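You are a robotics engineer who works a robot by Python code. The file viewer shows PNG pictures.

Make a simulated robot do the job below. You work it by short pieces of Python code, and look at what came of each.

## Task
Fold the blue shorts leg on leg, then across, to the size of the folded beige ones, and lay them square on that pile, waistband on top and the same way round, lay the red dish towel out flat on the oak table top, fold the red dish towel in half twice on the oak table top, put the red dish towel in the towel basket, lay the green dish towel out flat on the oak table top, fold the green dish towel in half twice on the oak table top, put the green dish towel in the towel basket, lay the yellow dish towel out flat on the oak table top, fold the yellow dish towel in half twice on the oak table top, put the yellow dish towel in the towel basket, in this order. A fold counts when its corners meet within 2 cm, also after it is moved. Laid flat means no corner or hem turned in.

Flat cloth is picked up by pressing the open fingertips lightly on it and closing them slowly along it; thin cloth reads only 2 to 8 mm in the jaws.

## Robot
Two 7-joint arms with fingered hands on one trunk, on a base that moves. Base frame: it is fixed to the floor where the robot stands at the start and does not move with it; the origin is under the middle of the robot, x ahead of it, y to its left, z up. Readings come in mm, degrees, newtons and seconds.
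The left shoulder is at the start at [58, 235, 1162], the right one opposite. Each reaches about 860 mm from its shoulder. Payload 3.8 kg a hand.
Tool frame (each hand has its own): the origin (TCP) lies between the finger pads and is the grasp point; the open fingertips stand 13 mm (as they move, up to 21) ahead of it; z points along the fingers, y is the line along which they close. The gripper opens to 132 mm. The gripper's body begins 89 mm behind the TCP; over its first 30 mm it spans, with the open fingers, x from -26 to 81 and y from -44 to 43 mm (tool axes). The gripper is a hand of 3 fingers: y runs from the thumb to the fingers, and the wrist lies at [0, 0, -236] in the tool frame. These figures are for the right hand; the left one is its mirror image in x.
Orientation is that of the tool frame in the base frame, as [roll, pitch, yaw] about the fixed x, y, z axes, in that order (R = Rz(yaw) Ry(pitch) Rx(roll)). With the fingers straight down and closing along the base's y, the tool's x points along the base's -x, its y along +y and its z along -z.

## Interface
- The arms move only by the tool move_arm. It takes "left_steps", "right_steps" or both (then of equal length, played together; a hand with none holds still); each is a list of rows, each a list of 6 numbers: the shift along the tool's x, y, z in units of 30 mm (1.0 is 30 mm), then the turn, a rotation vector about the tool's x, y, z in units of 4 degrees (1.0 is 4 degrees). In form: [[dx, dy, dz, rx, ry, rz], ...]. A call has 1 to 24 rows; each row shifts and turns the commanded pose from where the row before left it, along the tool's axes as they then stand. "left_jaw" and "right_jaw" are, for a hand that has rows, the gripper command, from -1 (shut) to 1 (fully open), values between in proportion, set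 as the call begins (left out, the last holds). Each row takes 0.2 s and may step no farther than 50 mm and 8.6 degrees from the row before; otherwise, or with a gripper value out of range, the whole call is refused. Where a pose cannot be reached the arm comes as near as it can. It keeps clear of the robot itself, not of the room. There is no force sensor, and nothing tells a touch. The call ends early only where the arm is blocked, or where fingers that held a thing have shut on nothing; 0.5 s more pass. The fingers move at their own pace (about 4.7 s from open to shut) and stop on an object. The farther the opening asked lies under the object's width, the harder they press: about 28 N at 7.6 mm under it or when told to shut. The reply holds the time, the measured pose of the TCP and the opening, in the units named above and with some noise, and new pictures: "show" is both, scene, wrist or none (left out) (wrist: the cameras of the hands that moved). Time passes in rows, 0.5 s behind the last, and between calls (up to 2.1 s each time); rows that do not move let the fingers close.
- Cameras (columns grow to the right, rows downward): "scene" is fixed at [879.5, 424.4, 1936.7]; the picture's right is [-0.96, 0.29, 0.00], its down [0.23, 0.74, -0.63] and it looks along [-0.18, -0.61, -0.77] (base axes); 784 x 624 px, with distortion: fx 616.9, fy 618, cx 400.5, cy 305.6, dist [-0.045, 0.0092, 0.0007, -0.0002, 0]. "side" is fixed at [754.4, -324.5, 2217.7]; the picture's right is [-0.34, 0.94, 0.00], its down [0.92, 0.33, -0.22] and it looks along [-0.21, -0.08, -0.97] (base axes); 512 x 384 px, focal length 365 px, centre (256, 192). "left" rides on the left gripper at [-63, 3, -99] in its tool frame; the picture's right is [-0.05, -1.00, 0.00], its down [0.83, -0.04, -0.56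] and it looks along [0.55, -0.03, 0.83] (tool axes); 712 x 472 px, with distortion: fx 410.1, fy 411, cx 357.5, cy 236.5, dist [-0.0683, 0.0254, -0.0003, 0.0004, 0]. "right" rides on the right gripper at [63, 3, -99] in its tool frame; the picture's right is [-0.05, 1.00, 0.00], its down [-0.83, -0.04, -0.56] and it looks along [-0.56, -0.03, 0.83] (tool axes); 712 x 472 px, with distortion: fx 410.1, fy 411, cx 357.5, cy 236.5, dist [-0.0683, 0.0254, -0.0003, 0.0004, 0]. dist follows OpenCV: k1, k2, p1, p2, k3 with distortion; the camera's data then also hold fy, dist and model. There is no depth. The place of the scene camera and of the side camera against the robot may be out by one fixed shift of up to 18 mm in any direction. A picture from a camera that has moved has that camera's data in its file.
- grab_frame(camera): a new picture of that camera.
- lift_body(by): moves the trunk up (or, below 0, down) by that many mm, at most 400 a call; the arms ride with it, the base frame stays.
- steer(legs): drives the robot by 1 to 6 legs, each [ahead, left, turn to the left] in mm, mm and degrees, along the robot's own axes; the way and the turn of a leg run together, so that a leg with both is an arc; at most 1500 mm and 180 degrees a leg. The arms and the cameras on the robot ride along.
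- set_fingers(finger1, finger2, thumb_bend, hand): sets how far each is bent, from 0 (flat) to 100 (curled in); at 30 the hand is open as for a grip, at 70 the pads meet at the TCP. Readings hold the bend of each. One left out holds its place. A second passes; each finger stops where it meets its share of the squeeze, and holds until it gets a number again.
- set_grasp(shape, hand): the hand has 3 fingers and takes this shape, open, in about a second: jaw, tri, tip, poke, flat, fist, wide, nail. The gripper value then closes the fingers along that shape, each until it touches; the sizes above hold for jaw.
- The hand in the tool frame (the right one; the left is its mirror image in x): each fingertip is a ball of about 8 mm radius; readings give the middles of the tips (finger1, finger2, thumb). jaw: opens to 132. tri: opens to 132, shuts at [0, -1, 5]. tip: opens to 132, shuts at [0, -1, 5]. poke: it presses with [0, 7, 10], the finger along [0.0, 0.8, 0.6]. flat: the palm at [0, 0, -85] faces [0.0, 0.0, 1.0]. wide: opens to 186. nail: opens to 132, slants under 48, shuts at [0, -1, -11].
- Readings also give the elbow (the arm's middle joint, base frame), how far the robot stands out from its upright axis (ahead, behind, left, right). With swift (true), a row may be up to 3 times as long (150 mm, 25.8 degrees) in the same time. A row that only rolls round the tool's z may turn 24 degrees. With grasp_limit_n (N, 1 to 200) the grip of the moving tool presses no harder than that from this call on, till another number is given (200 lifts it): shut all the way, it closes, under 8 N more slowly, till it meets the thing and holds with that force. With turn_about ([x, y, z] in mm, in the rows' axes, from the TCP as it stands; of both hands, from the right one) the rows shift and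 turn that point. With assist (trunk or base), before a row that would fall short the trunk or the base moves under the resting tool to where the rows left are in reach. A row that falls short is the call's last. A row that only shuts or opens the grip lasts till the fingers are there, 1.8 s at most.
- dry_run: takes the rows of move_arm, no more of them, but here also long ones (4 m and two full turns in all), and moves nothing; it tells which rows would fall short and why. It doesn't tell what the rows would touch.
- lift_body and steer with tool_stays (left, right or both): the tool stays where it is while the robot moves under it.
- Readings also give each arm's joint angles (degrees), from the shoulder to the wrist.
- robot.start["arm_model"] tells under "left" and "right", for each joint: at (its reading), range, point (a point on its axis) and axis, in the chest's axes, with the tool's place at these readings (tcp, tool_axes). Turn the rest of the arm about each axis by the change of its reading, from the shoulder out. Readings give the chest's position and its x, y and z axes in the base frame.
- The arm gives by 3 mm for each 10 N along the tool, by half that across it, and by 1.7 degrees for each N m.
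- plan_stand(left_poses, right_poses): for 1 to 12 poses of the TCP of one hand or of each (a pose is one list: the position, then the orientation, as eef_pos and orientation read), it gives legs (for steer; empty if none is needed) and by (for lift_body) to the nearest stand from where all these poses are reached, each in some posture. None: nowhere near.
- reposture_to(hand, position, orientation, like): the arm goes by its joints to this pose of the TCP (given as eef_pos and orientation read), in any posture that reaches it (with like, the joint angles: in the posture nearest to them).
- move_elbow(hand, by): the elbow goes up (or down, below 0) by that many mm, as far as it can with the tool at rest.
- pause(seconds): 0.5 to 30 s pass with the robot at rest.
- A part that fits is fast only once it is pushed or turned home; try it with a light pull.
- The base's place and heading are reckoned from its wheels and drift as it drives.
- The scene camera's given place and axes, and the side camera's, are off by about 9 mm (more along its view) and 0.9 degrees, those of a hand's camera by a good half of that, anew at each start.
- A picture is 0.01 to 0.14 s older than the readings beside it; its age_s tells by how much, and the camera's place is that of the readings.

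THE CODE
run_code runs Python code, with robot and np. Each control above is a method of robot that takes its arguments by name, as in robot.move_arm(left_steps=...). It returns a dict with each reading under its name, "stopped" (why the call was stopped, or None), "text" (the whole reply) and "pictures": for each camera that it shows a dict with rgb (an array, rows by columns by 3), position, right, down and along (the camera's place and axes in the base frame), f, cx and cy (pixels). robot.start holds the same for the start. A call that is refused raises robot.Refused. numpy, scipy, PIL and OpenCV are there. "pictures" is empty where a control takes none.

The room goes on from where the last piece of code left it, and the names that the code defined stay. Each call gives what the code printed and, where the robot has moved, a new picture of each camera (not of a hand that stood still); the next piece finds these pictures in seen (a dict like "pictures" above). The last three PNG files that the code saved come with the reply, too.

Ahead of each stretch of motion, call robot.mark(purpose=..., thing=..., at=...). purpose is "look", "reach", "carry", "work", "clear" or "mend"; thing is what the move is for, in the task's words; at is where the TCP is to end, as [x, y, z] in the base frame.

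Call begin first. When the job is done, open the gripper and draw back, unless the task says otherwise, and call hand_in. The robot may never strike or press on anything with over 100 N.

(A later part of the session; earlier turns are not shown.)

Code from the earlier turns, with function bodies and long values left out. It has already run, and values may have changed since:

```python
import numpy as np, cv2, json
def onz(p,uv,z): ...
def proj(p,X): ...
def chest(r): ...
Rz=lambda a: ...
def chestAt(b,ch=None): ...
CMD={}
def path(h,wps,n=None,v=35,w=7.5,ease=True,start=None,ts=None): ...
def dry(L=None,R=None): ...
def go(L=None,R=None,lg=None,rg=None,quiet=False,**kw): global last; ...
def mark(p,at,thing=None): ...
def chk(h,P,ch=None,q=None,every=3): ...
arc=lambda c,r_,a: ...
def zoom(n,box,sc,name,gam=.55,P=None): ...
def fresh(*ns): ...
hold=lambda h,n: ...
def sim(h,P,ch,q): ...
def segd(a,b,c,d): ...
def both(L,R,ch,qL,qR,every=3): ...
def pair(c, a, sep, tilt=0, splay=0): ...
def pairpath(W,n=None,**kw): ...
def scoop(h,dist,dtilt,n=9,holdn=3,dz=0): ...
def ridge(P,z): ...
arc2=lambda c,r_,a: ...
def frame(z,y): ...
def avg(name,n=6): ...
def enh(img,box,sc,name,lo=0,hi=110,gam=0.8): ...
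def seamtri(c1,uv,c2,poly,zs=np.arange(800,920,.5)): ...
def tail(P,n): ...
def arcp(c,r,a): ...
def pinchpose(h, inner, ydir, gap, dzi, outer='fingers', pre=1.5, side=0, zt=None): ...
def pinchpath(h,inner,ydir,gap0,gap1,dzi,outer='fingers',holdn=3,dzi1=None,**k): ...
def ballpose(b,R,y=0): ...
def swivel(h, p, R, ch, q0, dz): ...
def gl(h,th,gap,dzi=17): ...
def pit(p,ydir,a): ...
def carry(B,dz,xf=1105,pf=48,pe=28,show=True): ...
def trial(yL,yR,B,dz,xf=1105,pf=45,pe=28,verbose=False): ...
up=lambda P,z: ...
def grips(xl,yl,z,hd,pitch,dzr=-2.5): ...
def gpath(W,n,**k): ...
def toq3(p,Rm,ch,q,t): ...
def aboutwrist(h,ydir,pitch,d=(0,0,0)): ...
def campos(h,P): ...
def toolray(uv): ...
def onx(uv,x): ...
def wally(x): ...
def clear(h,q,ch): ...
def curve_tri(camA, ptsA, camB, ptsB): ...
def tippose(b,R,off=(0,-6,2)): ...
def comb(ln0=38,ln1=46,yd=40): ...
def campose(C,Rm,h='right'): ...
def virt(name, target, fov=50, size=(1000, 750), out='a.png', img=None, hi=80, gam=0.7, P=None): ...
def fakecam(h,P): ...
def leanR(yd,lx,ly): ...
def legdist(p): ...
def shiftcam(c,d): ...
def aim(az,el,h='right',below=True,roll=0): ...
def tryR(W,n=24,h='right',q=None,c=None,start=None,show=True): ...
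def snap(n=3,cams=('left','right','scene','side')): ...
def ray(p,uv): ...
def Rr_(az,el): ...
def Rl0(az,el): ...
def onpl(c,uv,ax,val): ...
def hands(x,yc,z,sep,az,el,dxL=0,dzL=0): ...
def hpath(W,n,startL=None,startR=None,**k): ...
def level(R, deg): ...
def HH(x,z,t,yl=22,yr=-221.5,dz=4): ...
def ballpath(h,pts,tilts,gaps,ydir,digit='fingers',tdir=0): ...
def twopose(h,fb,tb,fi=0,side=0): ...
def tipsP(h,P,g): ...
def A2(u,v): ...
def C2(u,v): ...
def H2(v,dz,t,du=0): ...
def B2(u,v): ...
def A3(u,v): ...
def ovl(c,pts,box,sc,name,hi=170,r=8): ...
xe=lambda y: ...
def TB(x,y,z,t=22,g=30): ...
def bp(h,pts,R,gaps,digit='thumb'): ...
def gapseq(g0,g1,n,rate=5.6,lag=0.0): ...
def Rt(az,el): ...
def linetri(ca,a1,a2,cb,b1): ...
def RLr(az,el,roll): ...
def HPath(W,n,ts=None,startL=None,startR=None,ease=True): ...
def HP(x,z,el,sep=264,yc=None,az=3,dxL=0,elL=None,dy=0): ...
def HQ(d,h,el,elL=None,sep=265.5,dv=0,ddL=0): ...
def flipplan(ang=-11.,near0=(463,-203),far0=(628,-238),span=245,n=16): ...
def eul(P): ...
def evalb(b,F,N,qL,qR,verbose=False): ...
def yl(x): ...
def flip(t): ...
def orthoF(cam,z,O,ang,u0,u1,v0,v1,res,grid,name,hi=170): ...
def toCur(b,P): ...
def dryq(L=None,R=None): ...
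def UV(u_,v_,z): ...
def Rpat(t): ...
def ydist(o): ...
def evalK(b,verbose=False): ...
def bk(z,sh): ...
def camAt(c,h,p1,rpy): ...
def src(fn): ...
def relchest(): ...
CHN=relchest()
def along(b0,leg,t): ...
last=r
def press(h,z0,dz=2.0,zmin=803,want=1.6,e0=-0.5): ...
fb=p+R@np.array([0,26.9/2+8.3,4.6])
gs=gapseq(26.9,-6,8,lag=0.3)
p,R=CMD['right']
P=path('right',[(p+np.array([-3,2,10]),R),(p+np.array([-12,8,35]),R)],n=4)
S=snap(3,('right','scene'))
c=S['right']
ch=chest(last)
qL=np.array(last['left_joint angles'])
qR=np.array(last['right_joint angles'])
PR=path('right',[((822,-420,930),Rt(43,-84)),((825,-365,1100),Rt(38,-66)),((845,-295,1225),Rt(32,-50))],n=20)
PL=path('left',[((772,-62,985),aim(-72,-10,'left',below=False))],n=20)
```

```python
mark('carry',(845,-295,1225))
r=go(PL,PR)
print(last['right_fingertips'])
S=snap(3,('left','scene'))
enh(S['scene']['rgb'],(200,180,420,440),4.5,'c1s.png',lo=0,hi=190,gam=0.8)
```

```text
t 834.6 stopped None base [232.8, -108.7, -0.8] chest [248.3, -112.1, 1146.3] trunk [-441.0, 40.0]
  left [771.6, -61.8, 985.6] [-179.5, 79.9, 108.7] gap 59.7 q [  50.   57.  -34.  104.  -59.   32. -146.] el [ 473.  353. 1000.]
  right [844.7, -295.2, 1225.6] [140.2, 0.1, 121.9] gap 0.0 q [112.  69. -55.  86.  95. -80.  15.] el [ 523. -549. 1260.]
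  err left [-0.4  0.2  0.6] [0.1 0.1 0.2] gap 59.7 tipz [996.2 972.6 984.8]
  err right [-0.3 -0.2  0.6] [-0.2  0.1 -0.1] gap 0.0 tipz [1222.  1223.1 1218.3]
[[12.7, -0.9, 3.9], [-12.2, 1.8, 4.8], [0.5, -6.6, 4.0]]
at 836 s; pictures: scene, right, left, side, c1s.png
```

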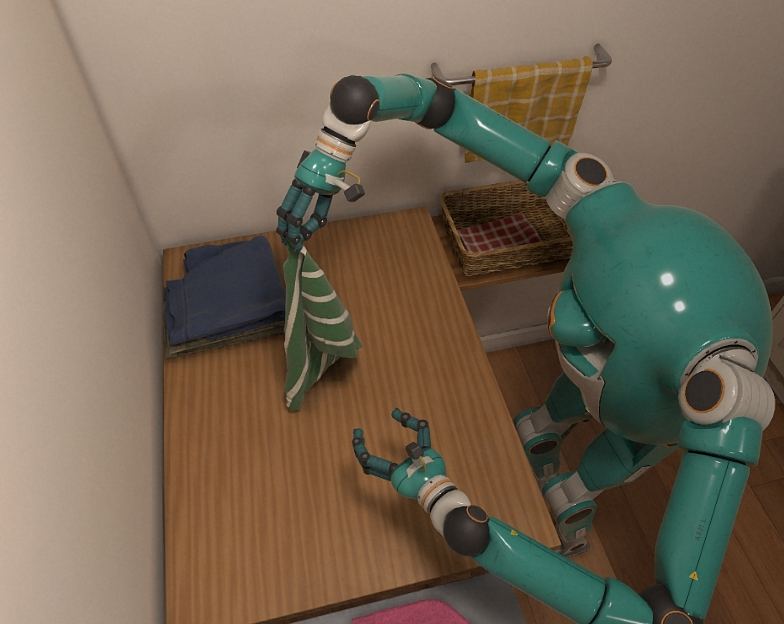

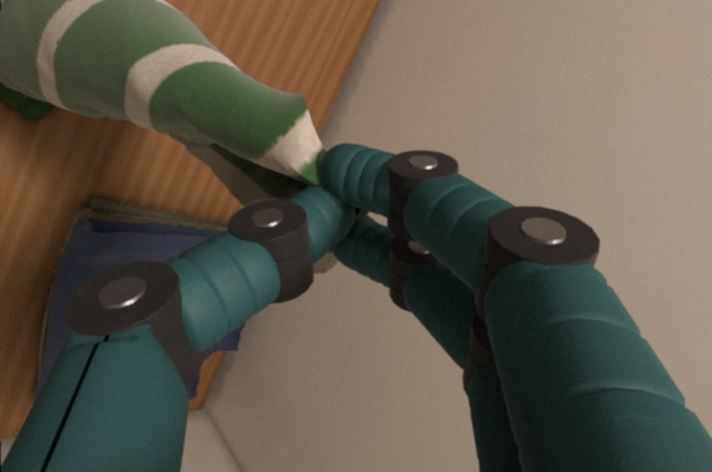

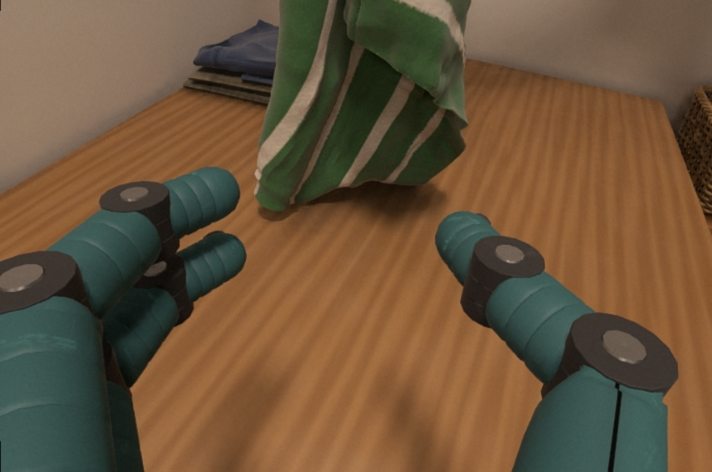

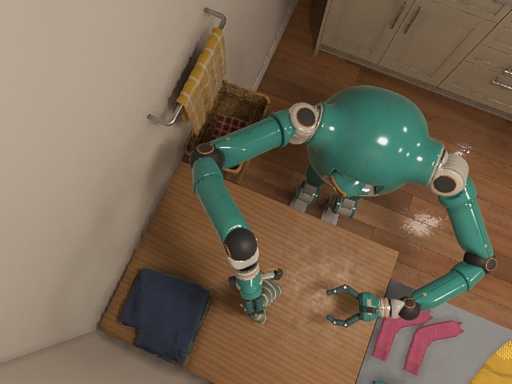

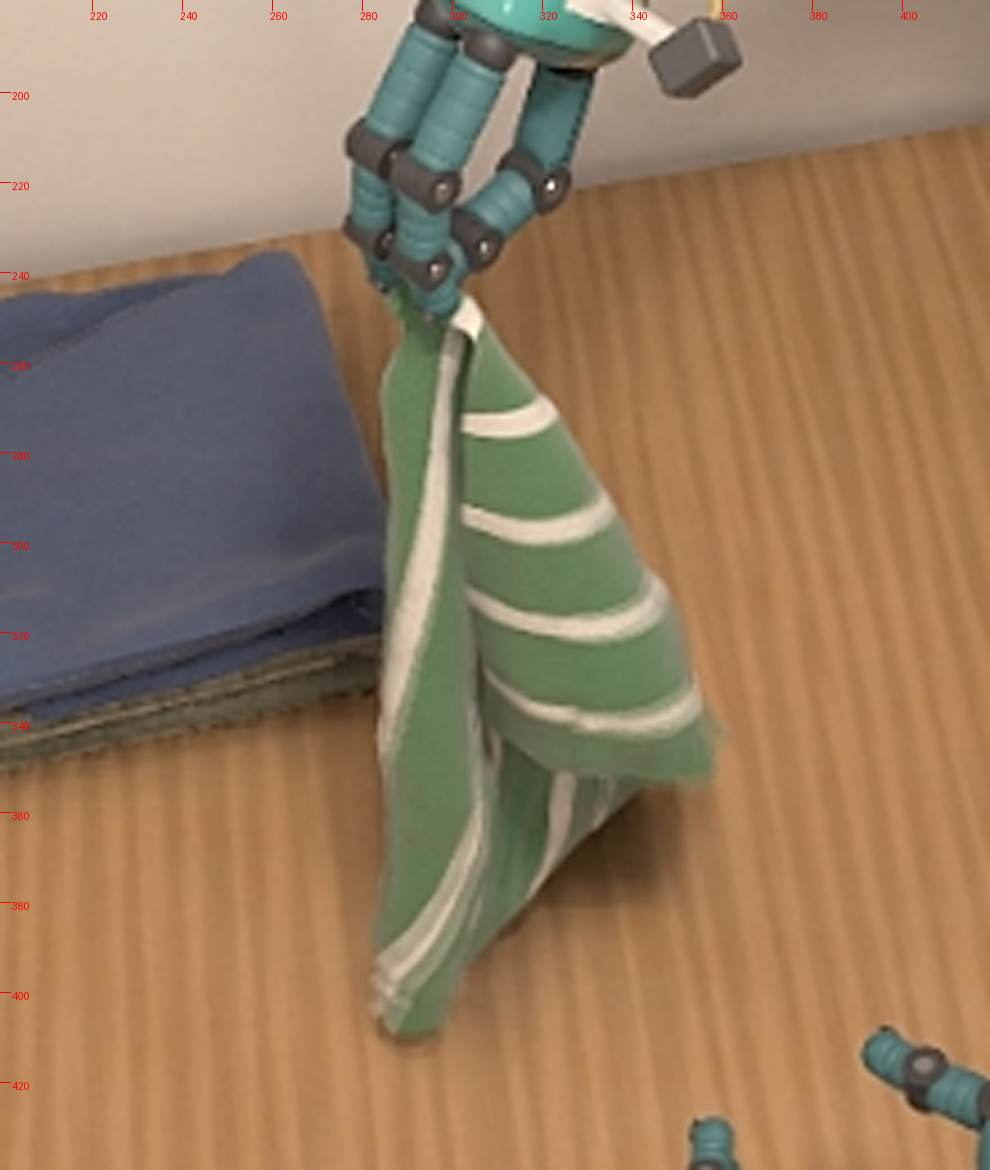

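```python
S=snap(6,('left','scene','side','right'))
enh(S['left']['rgb'],(240,0,500,230),4.6,'l1.png',lo=0,hi=150,gam=0.7)
enh(S['scene']['rgb'],(300,300,375,375),14,'c1s.png',lo=0,hi=160,gam=0.8)
enh(S['side']['rgb'],(225,255,295,335),13,'c1d.png',lo=0,hi=190,gam=0.8)
```

```text
at 838 s; pictures: l1.png, c1s.png, c1d.png
```

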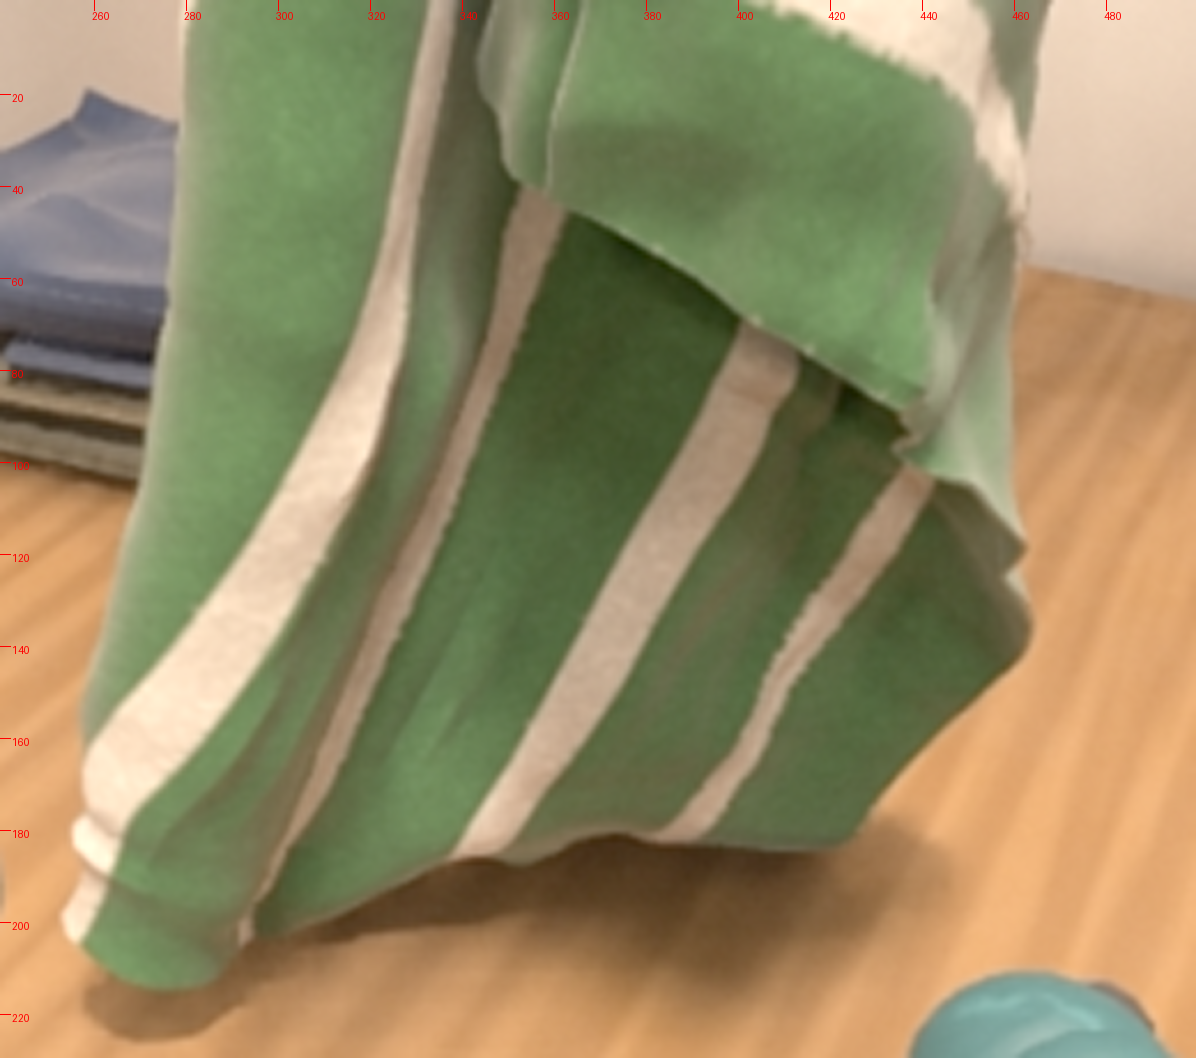

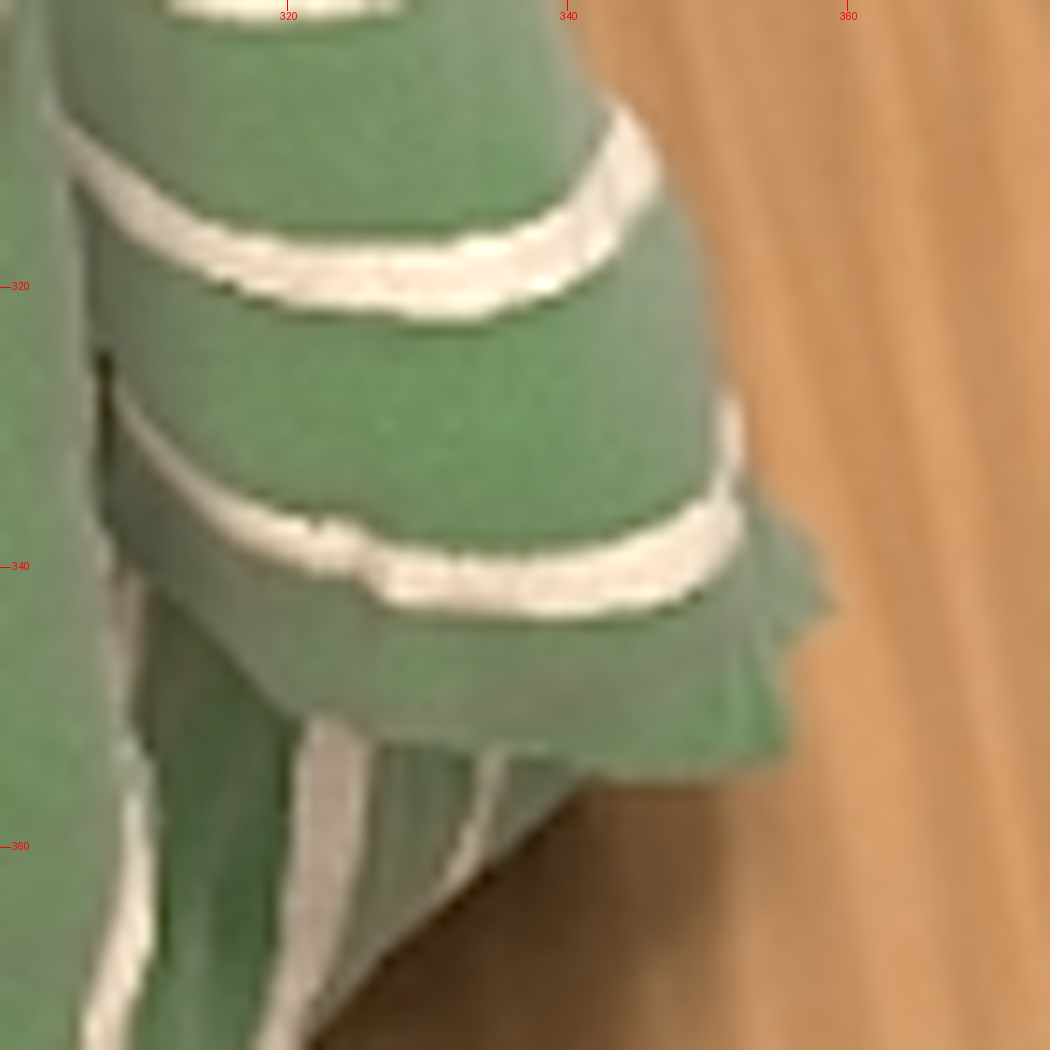

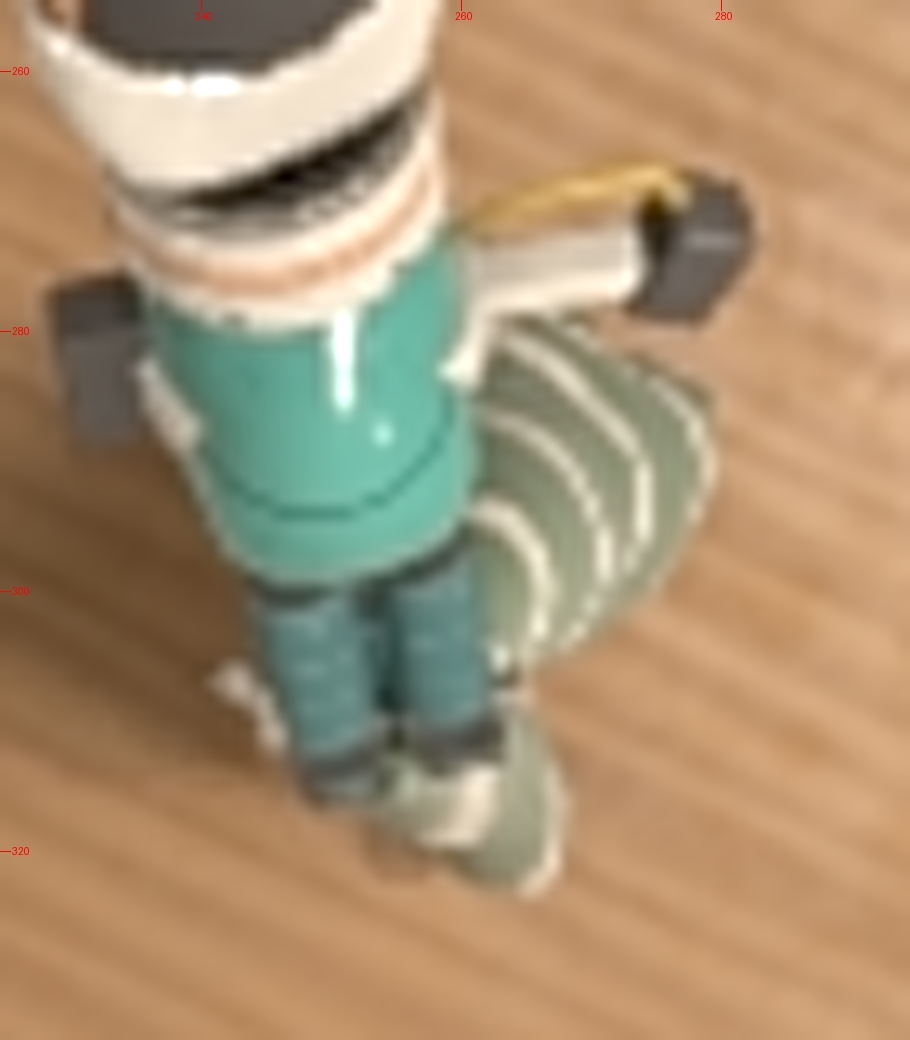

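```python
cl,sc_,sd=S['left'],S['scene'],S['side']
def epi(c1,uv,c2,zs):
    return [ (z,np.round(onz(c1,uv,z)),np.round(proj(c2,onz(c1,uv,z)),1)) for z in zs]
def epiy(c1,uv,c2,ys):
    for y in ys:
        X=onpl(c1,uv,1,y); print('  ',np.round(X),np.round(proj(c2,X),1),np.round(proj(sd,X),1))
for nm,uv in [('corner?',(350,38)),('hemstrip',(360,40)),('kink',(440,92)),('tip1',(462,118)),('tip2',(463,137)),('low',(275,213)),('low2',(424,183))]:
    print(nm); epiy(cl,uv,sc_,[-200,-230,-260,-290,-320,-350])
```

```text
corner?
   [ 817. -200.  997.] [332.1 362.7] [284.7 304. ]
   [ 827. -230.  987.] [323.6 354. ] [274.6 303.5]
   [ 837. -260.  977.] [315.5 345.6] [264.7 303. ]
   [ 847. -290.  966.] [307.7 337.5] [254.9 302.5]
   [ 857. -320.  956.] [300.3 329.8] [245.3 302. ]
   [ 867. -350.  946.] [293.1 322.4] [235.9 301.5]
hemstrip
   [ 811. -200.  997.] [335.2 362. ] [285.3 302.2]
   [ 820. -230.  987.] [327.1 353.2] [275.3 301.5]
   [ 829. -260.  976.] [319.3 344.8] [265.4 300.8]
   [ 839. -290.  966.] [311.9 336.7] [255.8 300. ]
   [ 848. -320.  956.] [304.7 328.9] [246.2 299.3]
   [ 857. -350.  946.] [297.9 321.4] [236.9 298.6]
kink
   [ 763. -200.  977.] [361.2 362.1] [289.5 287.6]
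   [ 766. -230.  964.] [356.2 353.5] [280.3 285. ]
   [ 769. -260.  951.] [351.3 345.3] [271.3 282.6]
   [ 772. -290.  938.] [346.7 337.4] [262.5 280.2]
   [ 775. -320.  925.] [342.3 329.9] [253.9 277.8]
   [ 777. -350.  913.] [338.1 322.8] [245.5 275.5]
tip1
   [ 749. -200.  965.] [369.3 363.9] [290.7 283.1]
   [ 749. -230.  950.] [365.2 355.6] [281.7 280. ]
   [ 750. -260.  936.] [361.2 347.7] [273.  277.1]
   [ 751. -290.  921.] [357.5 340.1] [264.5 274.2]
   [ 752. -320.  907.] [353.9 332.9] [256.2 271.4]
   [ 752. -350.  892.] [350.5 326.1] [248.2 268.6]
tip2
   [ 745. -200.  953.] [371.1 366.9] [290.7 282.1]
   [ 746. -230.  937.] [367.2 358.9] [281.8 279. ]
   [ 746. -260.  921.] [363.5 351.4] [273.2 275.9]
   [ 746. -290.  905.] [360.  344.3] [264.8 273. ]
   [ 747. -320.  889.] [356.6 337.5] [256.7 270.1]
   [ 747. -350.  873.] [353.4 331. ] [248.8 267.3]
low
   [ 874. -200.  854.] [309.4 410.2] [276.2 316.7]
   [ 892. -230.  824.] [299.4 407.1] [266.3 317.6]
   [ 909. -260.  795.] [290.  404.2] [256.8 318.5]
   [ 927. -290.  765.] [281.1 401.4] [247.6 319.4]
   [ 945. -320.  735.] [272.7 398.8] [238.8 320.3]
   [ 963. -350.  706.] [264.8 396.4] [230.4 321.1]
low2
   [ 762. -200.  916.] [363.3 379.8] [288.  286.6]
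   [ 765. -230.  894.] [358.6 373.4] [279.1 284.1]
   [ 767. -260.  873.] [354.2 367.4] [270.6 281.6]
   [ 770. -290.  852.] [350.1 361.7] [262.3 279.3]
   [ 773. -320.  831.] [346.1 356.3] [254.2 277. ]
   [ 775. -350.  810.] [342.4 351.2] [246.5 274.8]
at 838 s; pictures: none, as the robot has not moved
```

```python
ch=chest(last); qL=np.array(last['left_joint angles']); qR=np.array(last['right_joint angles'])
pR,RR_=CMD['right']
sh=np.array([-150,30,130.])
C2=np.array([845,-283,968.])+sh
s_=np.array([-0.83,0.56,0]); nrm=np.array([0.56,0.83,0])
G=C2+20*s_+np.array([0,0,20])
def gripR(az,el,nrm):
    a,e=np.radians([az,el]); z=np.array([np.cos(a)*np.cos(e),np.sin(a)*np.cos(e),np.sin(e)])
    y=nrm-z*(nrm@z); y/=np.linalg.norm(y); return np.c_[np.cross(y,z),y,z]
Rgl=gripR(-105,36,nrm); print(Rgl, Rl0(-105,36))
pre=G-105*Rgl[:,2]+np.array([0,0,-5]); print(G,pre)
PR=path('right',[(pR+sh,RR_)],n=20)
PL=path('left',[(pre,Rgl)],n=20)
both(PL,PR,ch,qL,qR,4)
o=sim('left',PL+[(G,Rgl)],ch,qL); print(o[-2],o[-1])
dry(PL,PR)
```

```text
[[ 0.8  0.6 -0.2]
 [-0.5  0.4 -0.8]
 [-0.4  0.7  0.6]] [[ 1.   0.2 -0.2]
 [-0.3  0.6 -0.8]
 [-0.   0.8  0.6]]
[ 678.4 -241.8 1118. ] [ 700.4 -159.7 1051.3]
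0 L 0 [770. -65. 987.] [  49.   55.  -32.  104.  -59.   32. -150.] R 0 [ 841. -294. 1228.] [112.  69. -54.  87.  95. -80.  15.] elR [ 521. -550. 1261.] d 517
4 L 0 [ 755.  -85. 1001.] [  41.   40.  -20.  102.  -59.   40. -168.] R 0 [ 809. -288. 1256.] [115.  71. -53.  91.  97. -83.  19.] elR [ 512. -554. 1274.] d 520
7 L 1 [ 744. -101. 1011.] [  39.   -1.   15.   99.  -89.   79. -172.] R 0 [ 786. -283. 1276.] [118.  72. -52.  93.  99. -86.  22.] elR [ 505. -555. 1285.] d 522
8 L 13 [ 740. -106. 1015.] [  39.   -4.   17.   99.  -90.   81. -172.] R 0 [ 778. -282. 1283.] [119.  72. -52.  93.  99. -87.  22.] elR [ 503. -555. 1289.] d 520
9 L 24 [ 736. -111. 1018.] [  40.   -6.   18.   99.  -90.   82. -172.] R 0 [ 770. -280. 1290.] [120.  72. -51.  94. 100. -88.  23.] elR [ 501. -555. 1292.] d 518
10 L 35 [ 732. -116. 1022.] [  40.   -8.   20.  100.  -90.   84. -172.] R 0 [ 762. -278. 1297.] [121.  72. -51.  94. 100. -89.  24.] elR [ 499. -555. 1296.] d 516
11 L 46 [ 729. -121. 1025.] [  41.  -10.   21.   99.  -90.   86. -172.] R 0 [ 754. -277. 1304.] [122.  73. -51.  95. 101. -90.  25.] elR [ 497. -554. 1300.] d 515
12 L 58 [ 725. -126. 1029.] [  42.  -12.   23.   99.  -90.   88. -172.] R 0 [ 746. -275. 1311.] [123.  73. -50.  95. 102. -91.  26.] elR [ 496. -554. 1303.] d 513
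13 L 69 [ 721. -131. 1032.] [  43.  -14.   25.   99.  -90.   91. -172.] R 0 [ 738. -274. 1317.] [124.  73. -50.  95. 102. -92.  27.] elR [ 494. -553. 1307.] d 512
14 L 80 [ 717. -137. 1036.] [  44.  -17.   27.   98.  -90.   93. -172.] R 0 [ 731. -272. 1324.] [125.  73. -50.  95. 103. -93.  27.] elR [ 492. -552. 1311.] d 512
15 L 91 [ 714. -142. 1039.] [  46.  -19.   29.   98.  -90.   96. -172.] R 0 [ 723. -271. 1331.] [126.  73. -50.  95. 103. -94.  28.] elR [ 490. -551. 1315.] d 512
16 L 102 [ 710. -147. 1043.] [  47.  -21.   32.   97.  -90.   99. -172.] R 0 [ 715. -269. 1338.] [127.  73. -49.  95. 104. -95.  29.] elR [ 489. -549. 1319.] d 512
17 L 113 [ 706. -152. 1046.] [  49.  -22.   34.   96.  -90.  101. -172.] R 0 [ 707. -267. 1345.] [128.  72. -49.  95. 105. -96.  30.] elR [ 487. -548. 1323.] d 511
18 L 123 [ 702. -157. 1050.] [  50.  -22.   34.   95.  -88.  102. -172.] R 0 [ 699. -266. 1352.] [130.  72. -49.  95. 105. -97.  30.] elR [ 485. -546. 1327.] d 509
19 L 129 [ 700. -160. 1051.] [  50.  -22.   34.   95.  -88.  102. -172.] R 0 [ 695. -265. 1355.] [130.  72. -49.  95. 106. -97.  31.] elR [ 484. -546. 1329.] d 507
(128.59411982613835, array([  49.9,  -22.5,   34.3,   94.8,  -87.8,  102.1, -171.5]), array([432.4, -14.5, 890.5]), array([710.8,  67.9, 962.5]), array([ 700.4, -159.7, 1051.3])) (111.90831182889502, array([  46.3,  -18.9,    8. ,  102.5,  -90.1,   77.1, -171.5]), array([425.5,  -4.1, 881.2]), array([ 681.2,  -19.2, 1035.6]), array([ 678.4, -241.8, 1118. ]))
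left hand would fall short: row 9, 10, 11, 12, 13, 14, 15, 16, 17, 18, 19, 20 (row 9: joint 7 at its end (1 is at the shoulder); short by 6.0 mm and 3.0 degrees; another posture of the arm reaches the last pose; with assist the robot looks for a place from which the rows are in reach)
at 838 s; pictures: scene, side
```

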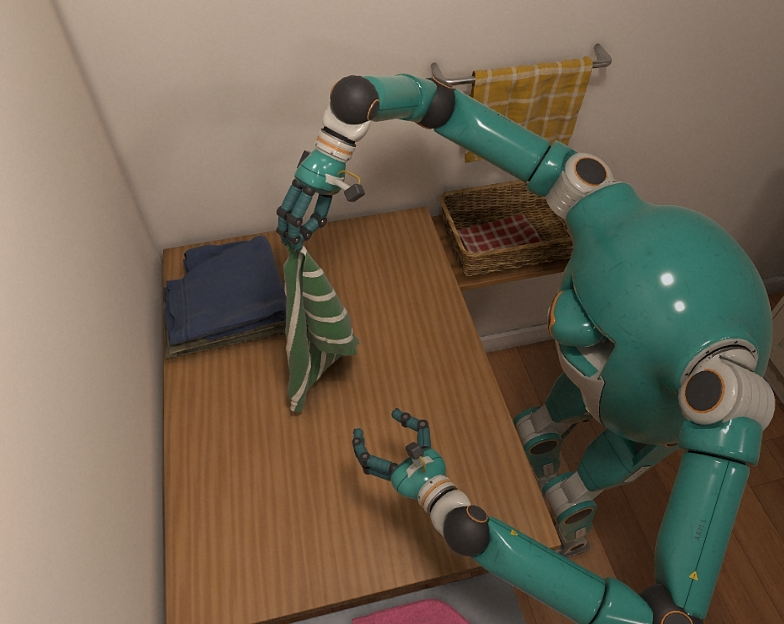

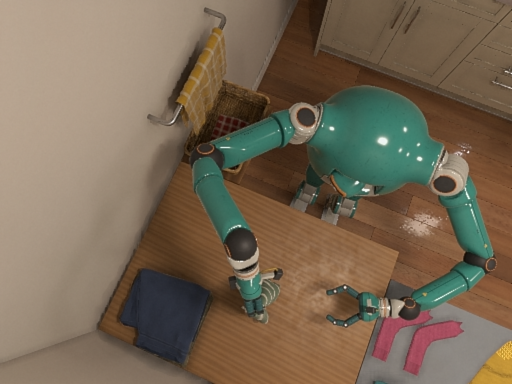

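```python
def FB(az,el): return RLr(az,el,180)
Rgl2=gripR(-105,36,-nrm); print(np.round(Rgl2,2))
mid=(np.array([745,-95,1010.]),aim(-85,8,'left',below=False)@Rz(-55))
PL=path('left',[mid,(pre,Rgl2)],n=22)
o=sim('left',PL+[(G,Rgl2)],ch,qL)
for o_ in o[::3]+[o[-2],o[-1]]: print(round(o_[0],1),np.round(o_[1]),np.round(o_[2]),np.round(o_[3]))
q=o[-1][1]
print('spread')
P2=path('left',[((640,-110,1120),FB(-95,10)),((560,55,1120),FB(-85,-20))],n=10,start=(G,Rgl2))
o=sim('left',P2,ch,q)
for o_ in o[::3]: print(round(o_[0],1),np.round(o_[1]),np.round(o_[2]),np.round(o_[3]))
q=o[-1][1]
for b,Ps in [((100,-100,0),[((440,55,1110),FB(-85,-20)),((560,55,1000),FB(-80,-25)),((700,55,880),FB(-75,-30))]),((260,-100,0),[((860,50,860),FB(-75,-30)),((890,50,822),FB(-70,-35)),((890,50,822),FB(-80,-35)),((900,50,850),Rl0(-60,-90)@Rz(180)),((900,50,815),Rl0(0,-90))])]:
    o=sim('left',[(np.array(p,float),R) for p,R in Ps],chestAt(b,CHN),q)
    for o_ in o: print(b,round(o_[0],1),np.round(o_[1]),np.round(o_[2]),np.round(o_[3]))
    q=o[-1][1]
```

```text
[[-0.8 -0.6 -0.2]
 [ 0.5 -0.4 -0.8]
 [ 0.4 -0.7  0.6]]
0.1 [  50.   56.  -33.  103.  -57.   33. -146.] [474. 349. 996.] [ 703.  160. 1025.]
0.0 [  50.   52.  -32.   98.  -47.   40. -139.] [479. 336. 984.] [ 718.  158. 1013.]
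0.0 [  50.   49.  -32.   95.  -38.   43. -131.] [482. 322. 971.] [725. 150. 994.]
0.0 [  50.   46.  -33.   92.  -29.   46. -121.] [485. 308. 959.] [729. 136. 976.]
0.1 [  54.   43.  -36.   86.  -22.   55. -110.] [503. 288. 961.] [749. 117. 965.]
0.0 [ 57.  39. -40.  81. -14.  61. -99.] [516. 264. 957.] [760.  91. 948.]
0.0 [ 58.  34. -42.  77.  -7.  66. -88.] [523. 239. 949.] [760.  57. 928.]
0.2 [ 58.  30. -45.  76.  -1.  67. -79.] [524. 219. 939.] [750.  25. 912.]
0.2 [ 58.  30. -45.  76.  -1.  67. -79.] [524. 219. 939.] [750.  25. 912.]
0.0 [ 64.  24. -45.  84.  -1.  52. -79.] [545. 178. 951.] [728. -57. 979.]
spread
0.1 [ 64.  28. -45.  87.  -3.  50. -80.] [545. 196. 957.] [727. -39. 989.]
0.1 [ 60.  51. -41. 108. -12.  39. -84.] [ 515.  314. 1005.] [ 689.   75. 1053.]
0.0 [ 52.  81. -33. 126. -13.  35. -80.] [ 428.  419. 1114.] [ 617.  188. 1130.]
0.2 [  39.  129.  -32.  133.   22.   50. -110.] [ 297.  391. 1330.] [ 541.  276. 1201.]
(100, -100, 0) 0.2 [  30.  121.  -20.  131.   15.   45. -104.] [ 182.  420. 1300.] [ 420.  276. 1191.]
(100, -100, 0) 0.2 [ 52.  85. -40. 113. -37.  43. -68.] [ 279.  437. 1127.] [ 523.  266. 1100.]
(100, -100, 0) 0.1 [ 64.  60. -51.  76. -49.  50. -74.] [ 372.  359. 1048.] [647. 253. 998.]
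(260, -100, 0) 0.1 [ 63.  58. -51.  74. -49.  50. -76.] [ 533.  353. 1037.] [807. 248. 978.]
(260, -100, 0) 0.2 [ 66.  53. -56.  67. -54.  46. -72.] [ 551.  330. 1032.] [824. 232. 957.]
(260, -100, 0) 0.1 [ 70.  48. -54.  53. -51.  61. -85.] [ 572.  299. 1030.] [856. 241. 957.]
(260, -100, 0) 0.1 [101.  35. -88.  49. -80.  78. -27.] [ 640.  187. 1144.] [ 900.   50. 1086.]
(260, -100, 0) 0.1 [  97.   33.  -85.   45.  -84.   76. -148.] [ 639.  180. 1119.] [ 900.   50. 1051.]
at 838 s; pictures: none, as the robot has not moved
```

```python
lookL=(G+np.array([-2,140,-52]),aim(-84,12,'left',below=False)@Rz(-12))
PR=path('right',[(pR+sh,RR_)],n=14)
PL=path('left',[lookL],n=14)
both(PL,PR,ch,qL,qR,4)
dry(PL,PR)
mark('reach',G)
r=go(PL,PR,lg=52)
r=robot.pause(seconds=1.5); last=r
S=snap(4,('left','scene','side'))
enh(S['left']['rgb'],(200,0,520,260),3.8,'l1.png',lo=0,hi=150,gam=0.7)
u=proj(S['scene'],G); print(u)
enh(S['scene']['rgb'],(int(u[0])-45,int(u[1])-45,int(u[0])+50,int(u[1])+45),11,'c1s.png',lo=0,hi=160,gam=0.8)
```

```text
0 L 0 [768. -64. 988.] [  50.   56.  -33.  104.  -58.   32. -147.] R 0 [ 839. -294. 1230.] [112.  69. -54.  87.  95. -80.  15.] elR [ 521. -551. 1262.] d 516
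4 L 0 [ 739.  -76. 1013.] [  46.   53.  -28.  107.  -53.   34. -149.] R 0 [ 793. -285. 1270.] [117.  72. -52.  92.  98. -85.  21.] elR [ 507. -555. 1282.] d 514
8 L 0 [ 709.  -88. 1038.] [  43.   50.  -25.  110.  -48.   35. -150.] R 0 [ 747. -275. 1310.] [123.  73. -50.  95. 101. -91.  26.] elR [ 496. -554. 1303.] d 515
12 L 0 [ 680. -100. 1063.] [  40.   46.  -23.  114.  -44.   36. -151.] R 0 [ 701. -266. 1350.] [129.  72. -49.  95. 105. -97.  30.] elR [ 486. -547. 1326.] d 520
13 L 0 [ 676. -102. 1066.] [  40.   45.  -23.  114.  -43.   36. -151.] R 0 [ 695. -265. 1355.] [130.  72. -49.  95. 106. -97.  31.] elR [ 484. -546. 1329.] d 520
every row is in reach
t 841.7 stopped None base [232.8, -108.7, -0.8] chest [248.5, -112.2, 1146.1] trunk [-441.0, 40.0]
  left [676.8, -101.3, 1066.7] [-44.6, 73.2, -129.7] gap 51.1 q [  40.   46.  -23.  114.  -43.   36. -151.] el [441. 324. 935.]
  right [694.3, -264.2, 1355.3] [140.3, 0.1, 122.2] gap 0.0 q [130.  72. -49.  95. 106. -98.  31.] el [ 485. -544. 1330.]
  err left [0.4 0.5 0.7] [ 0.1 -0.   0.2] gap 51.1 tipz [1072.2 1049.4 1074.3]
  err right [-0.7  0.8  0.3] [-0.2  0.2  0.2] gap 0.0 tipz [1351.7 1352.8 1348. ]
[399.8 285.4]
at 844 s; pictures: scene, right, left, side, l1.png, c1s.png
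```

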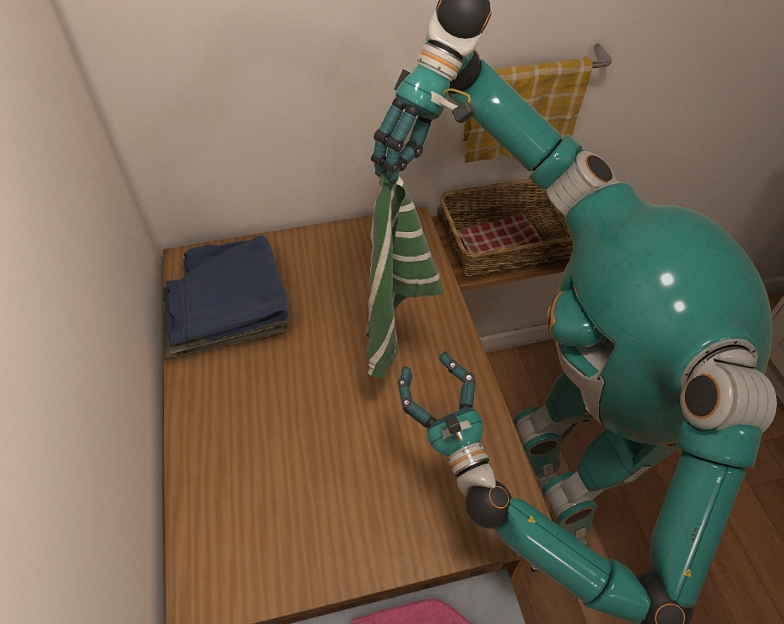

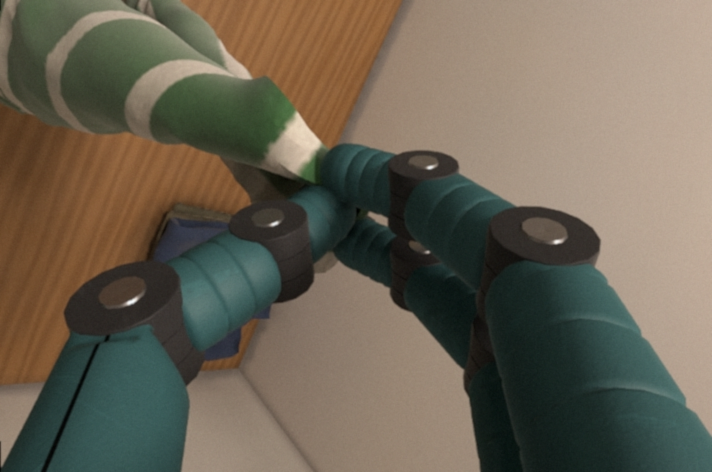

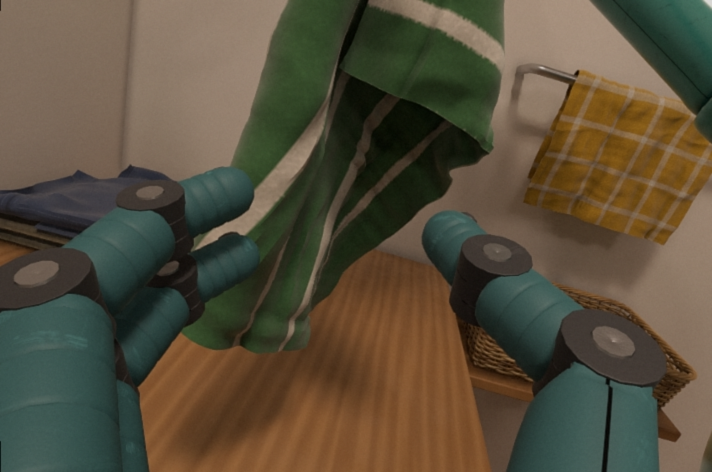

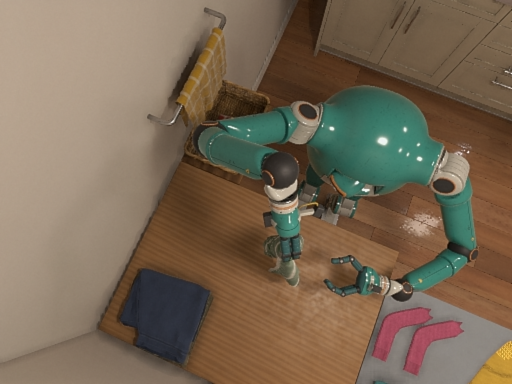

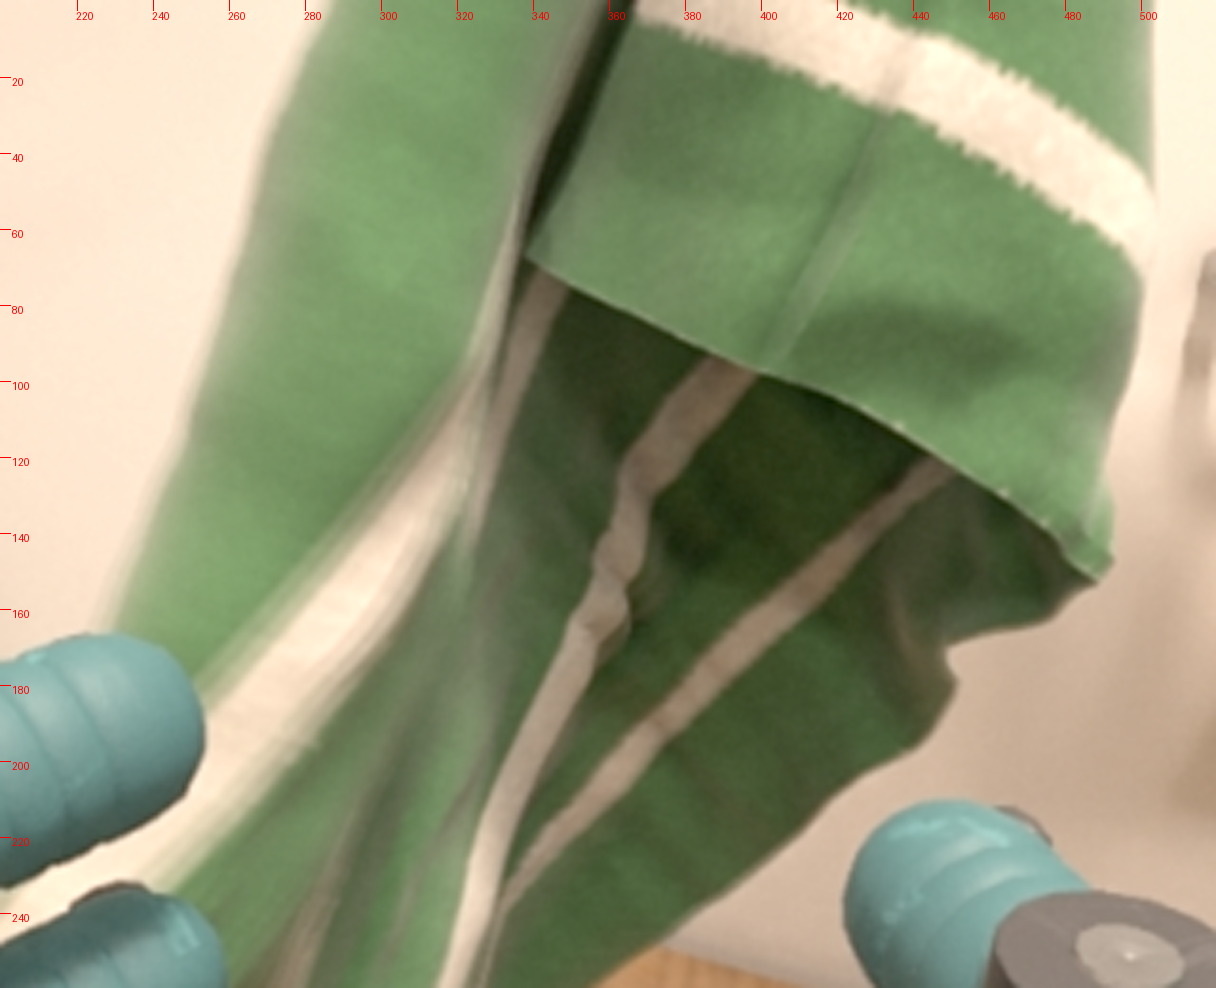

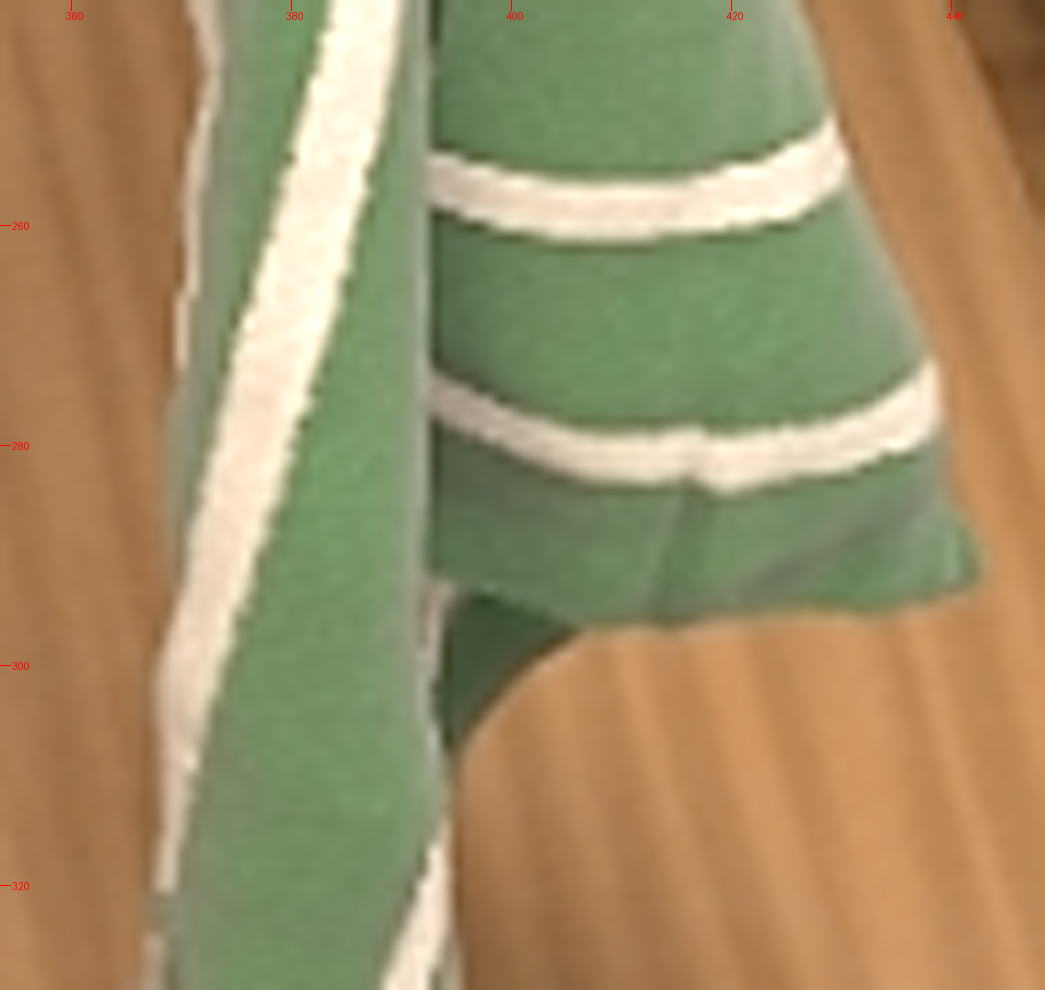

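```python
S=snap(4,('left','scene','side'))
enh(S['left']['rgb'],(200,0,520,260),3.8,'l1.png',lo=0,hi=150,gam=0.7)
enh(S['scene']['rgb'],(355,240,450,330),11,'c1s.png',lo=0,hi=160,gam=0.8)
enh(S['side']['rgb'],(250,215,320,295),13,'c1d.png',lo=0,hi=190,gam=0.8)
```

```text
at 844 s; pictures: l1.png, c1s.png, c1d.png
```

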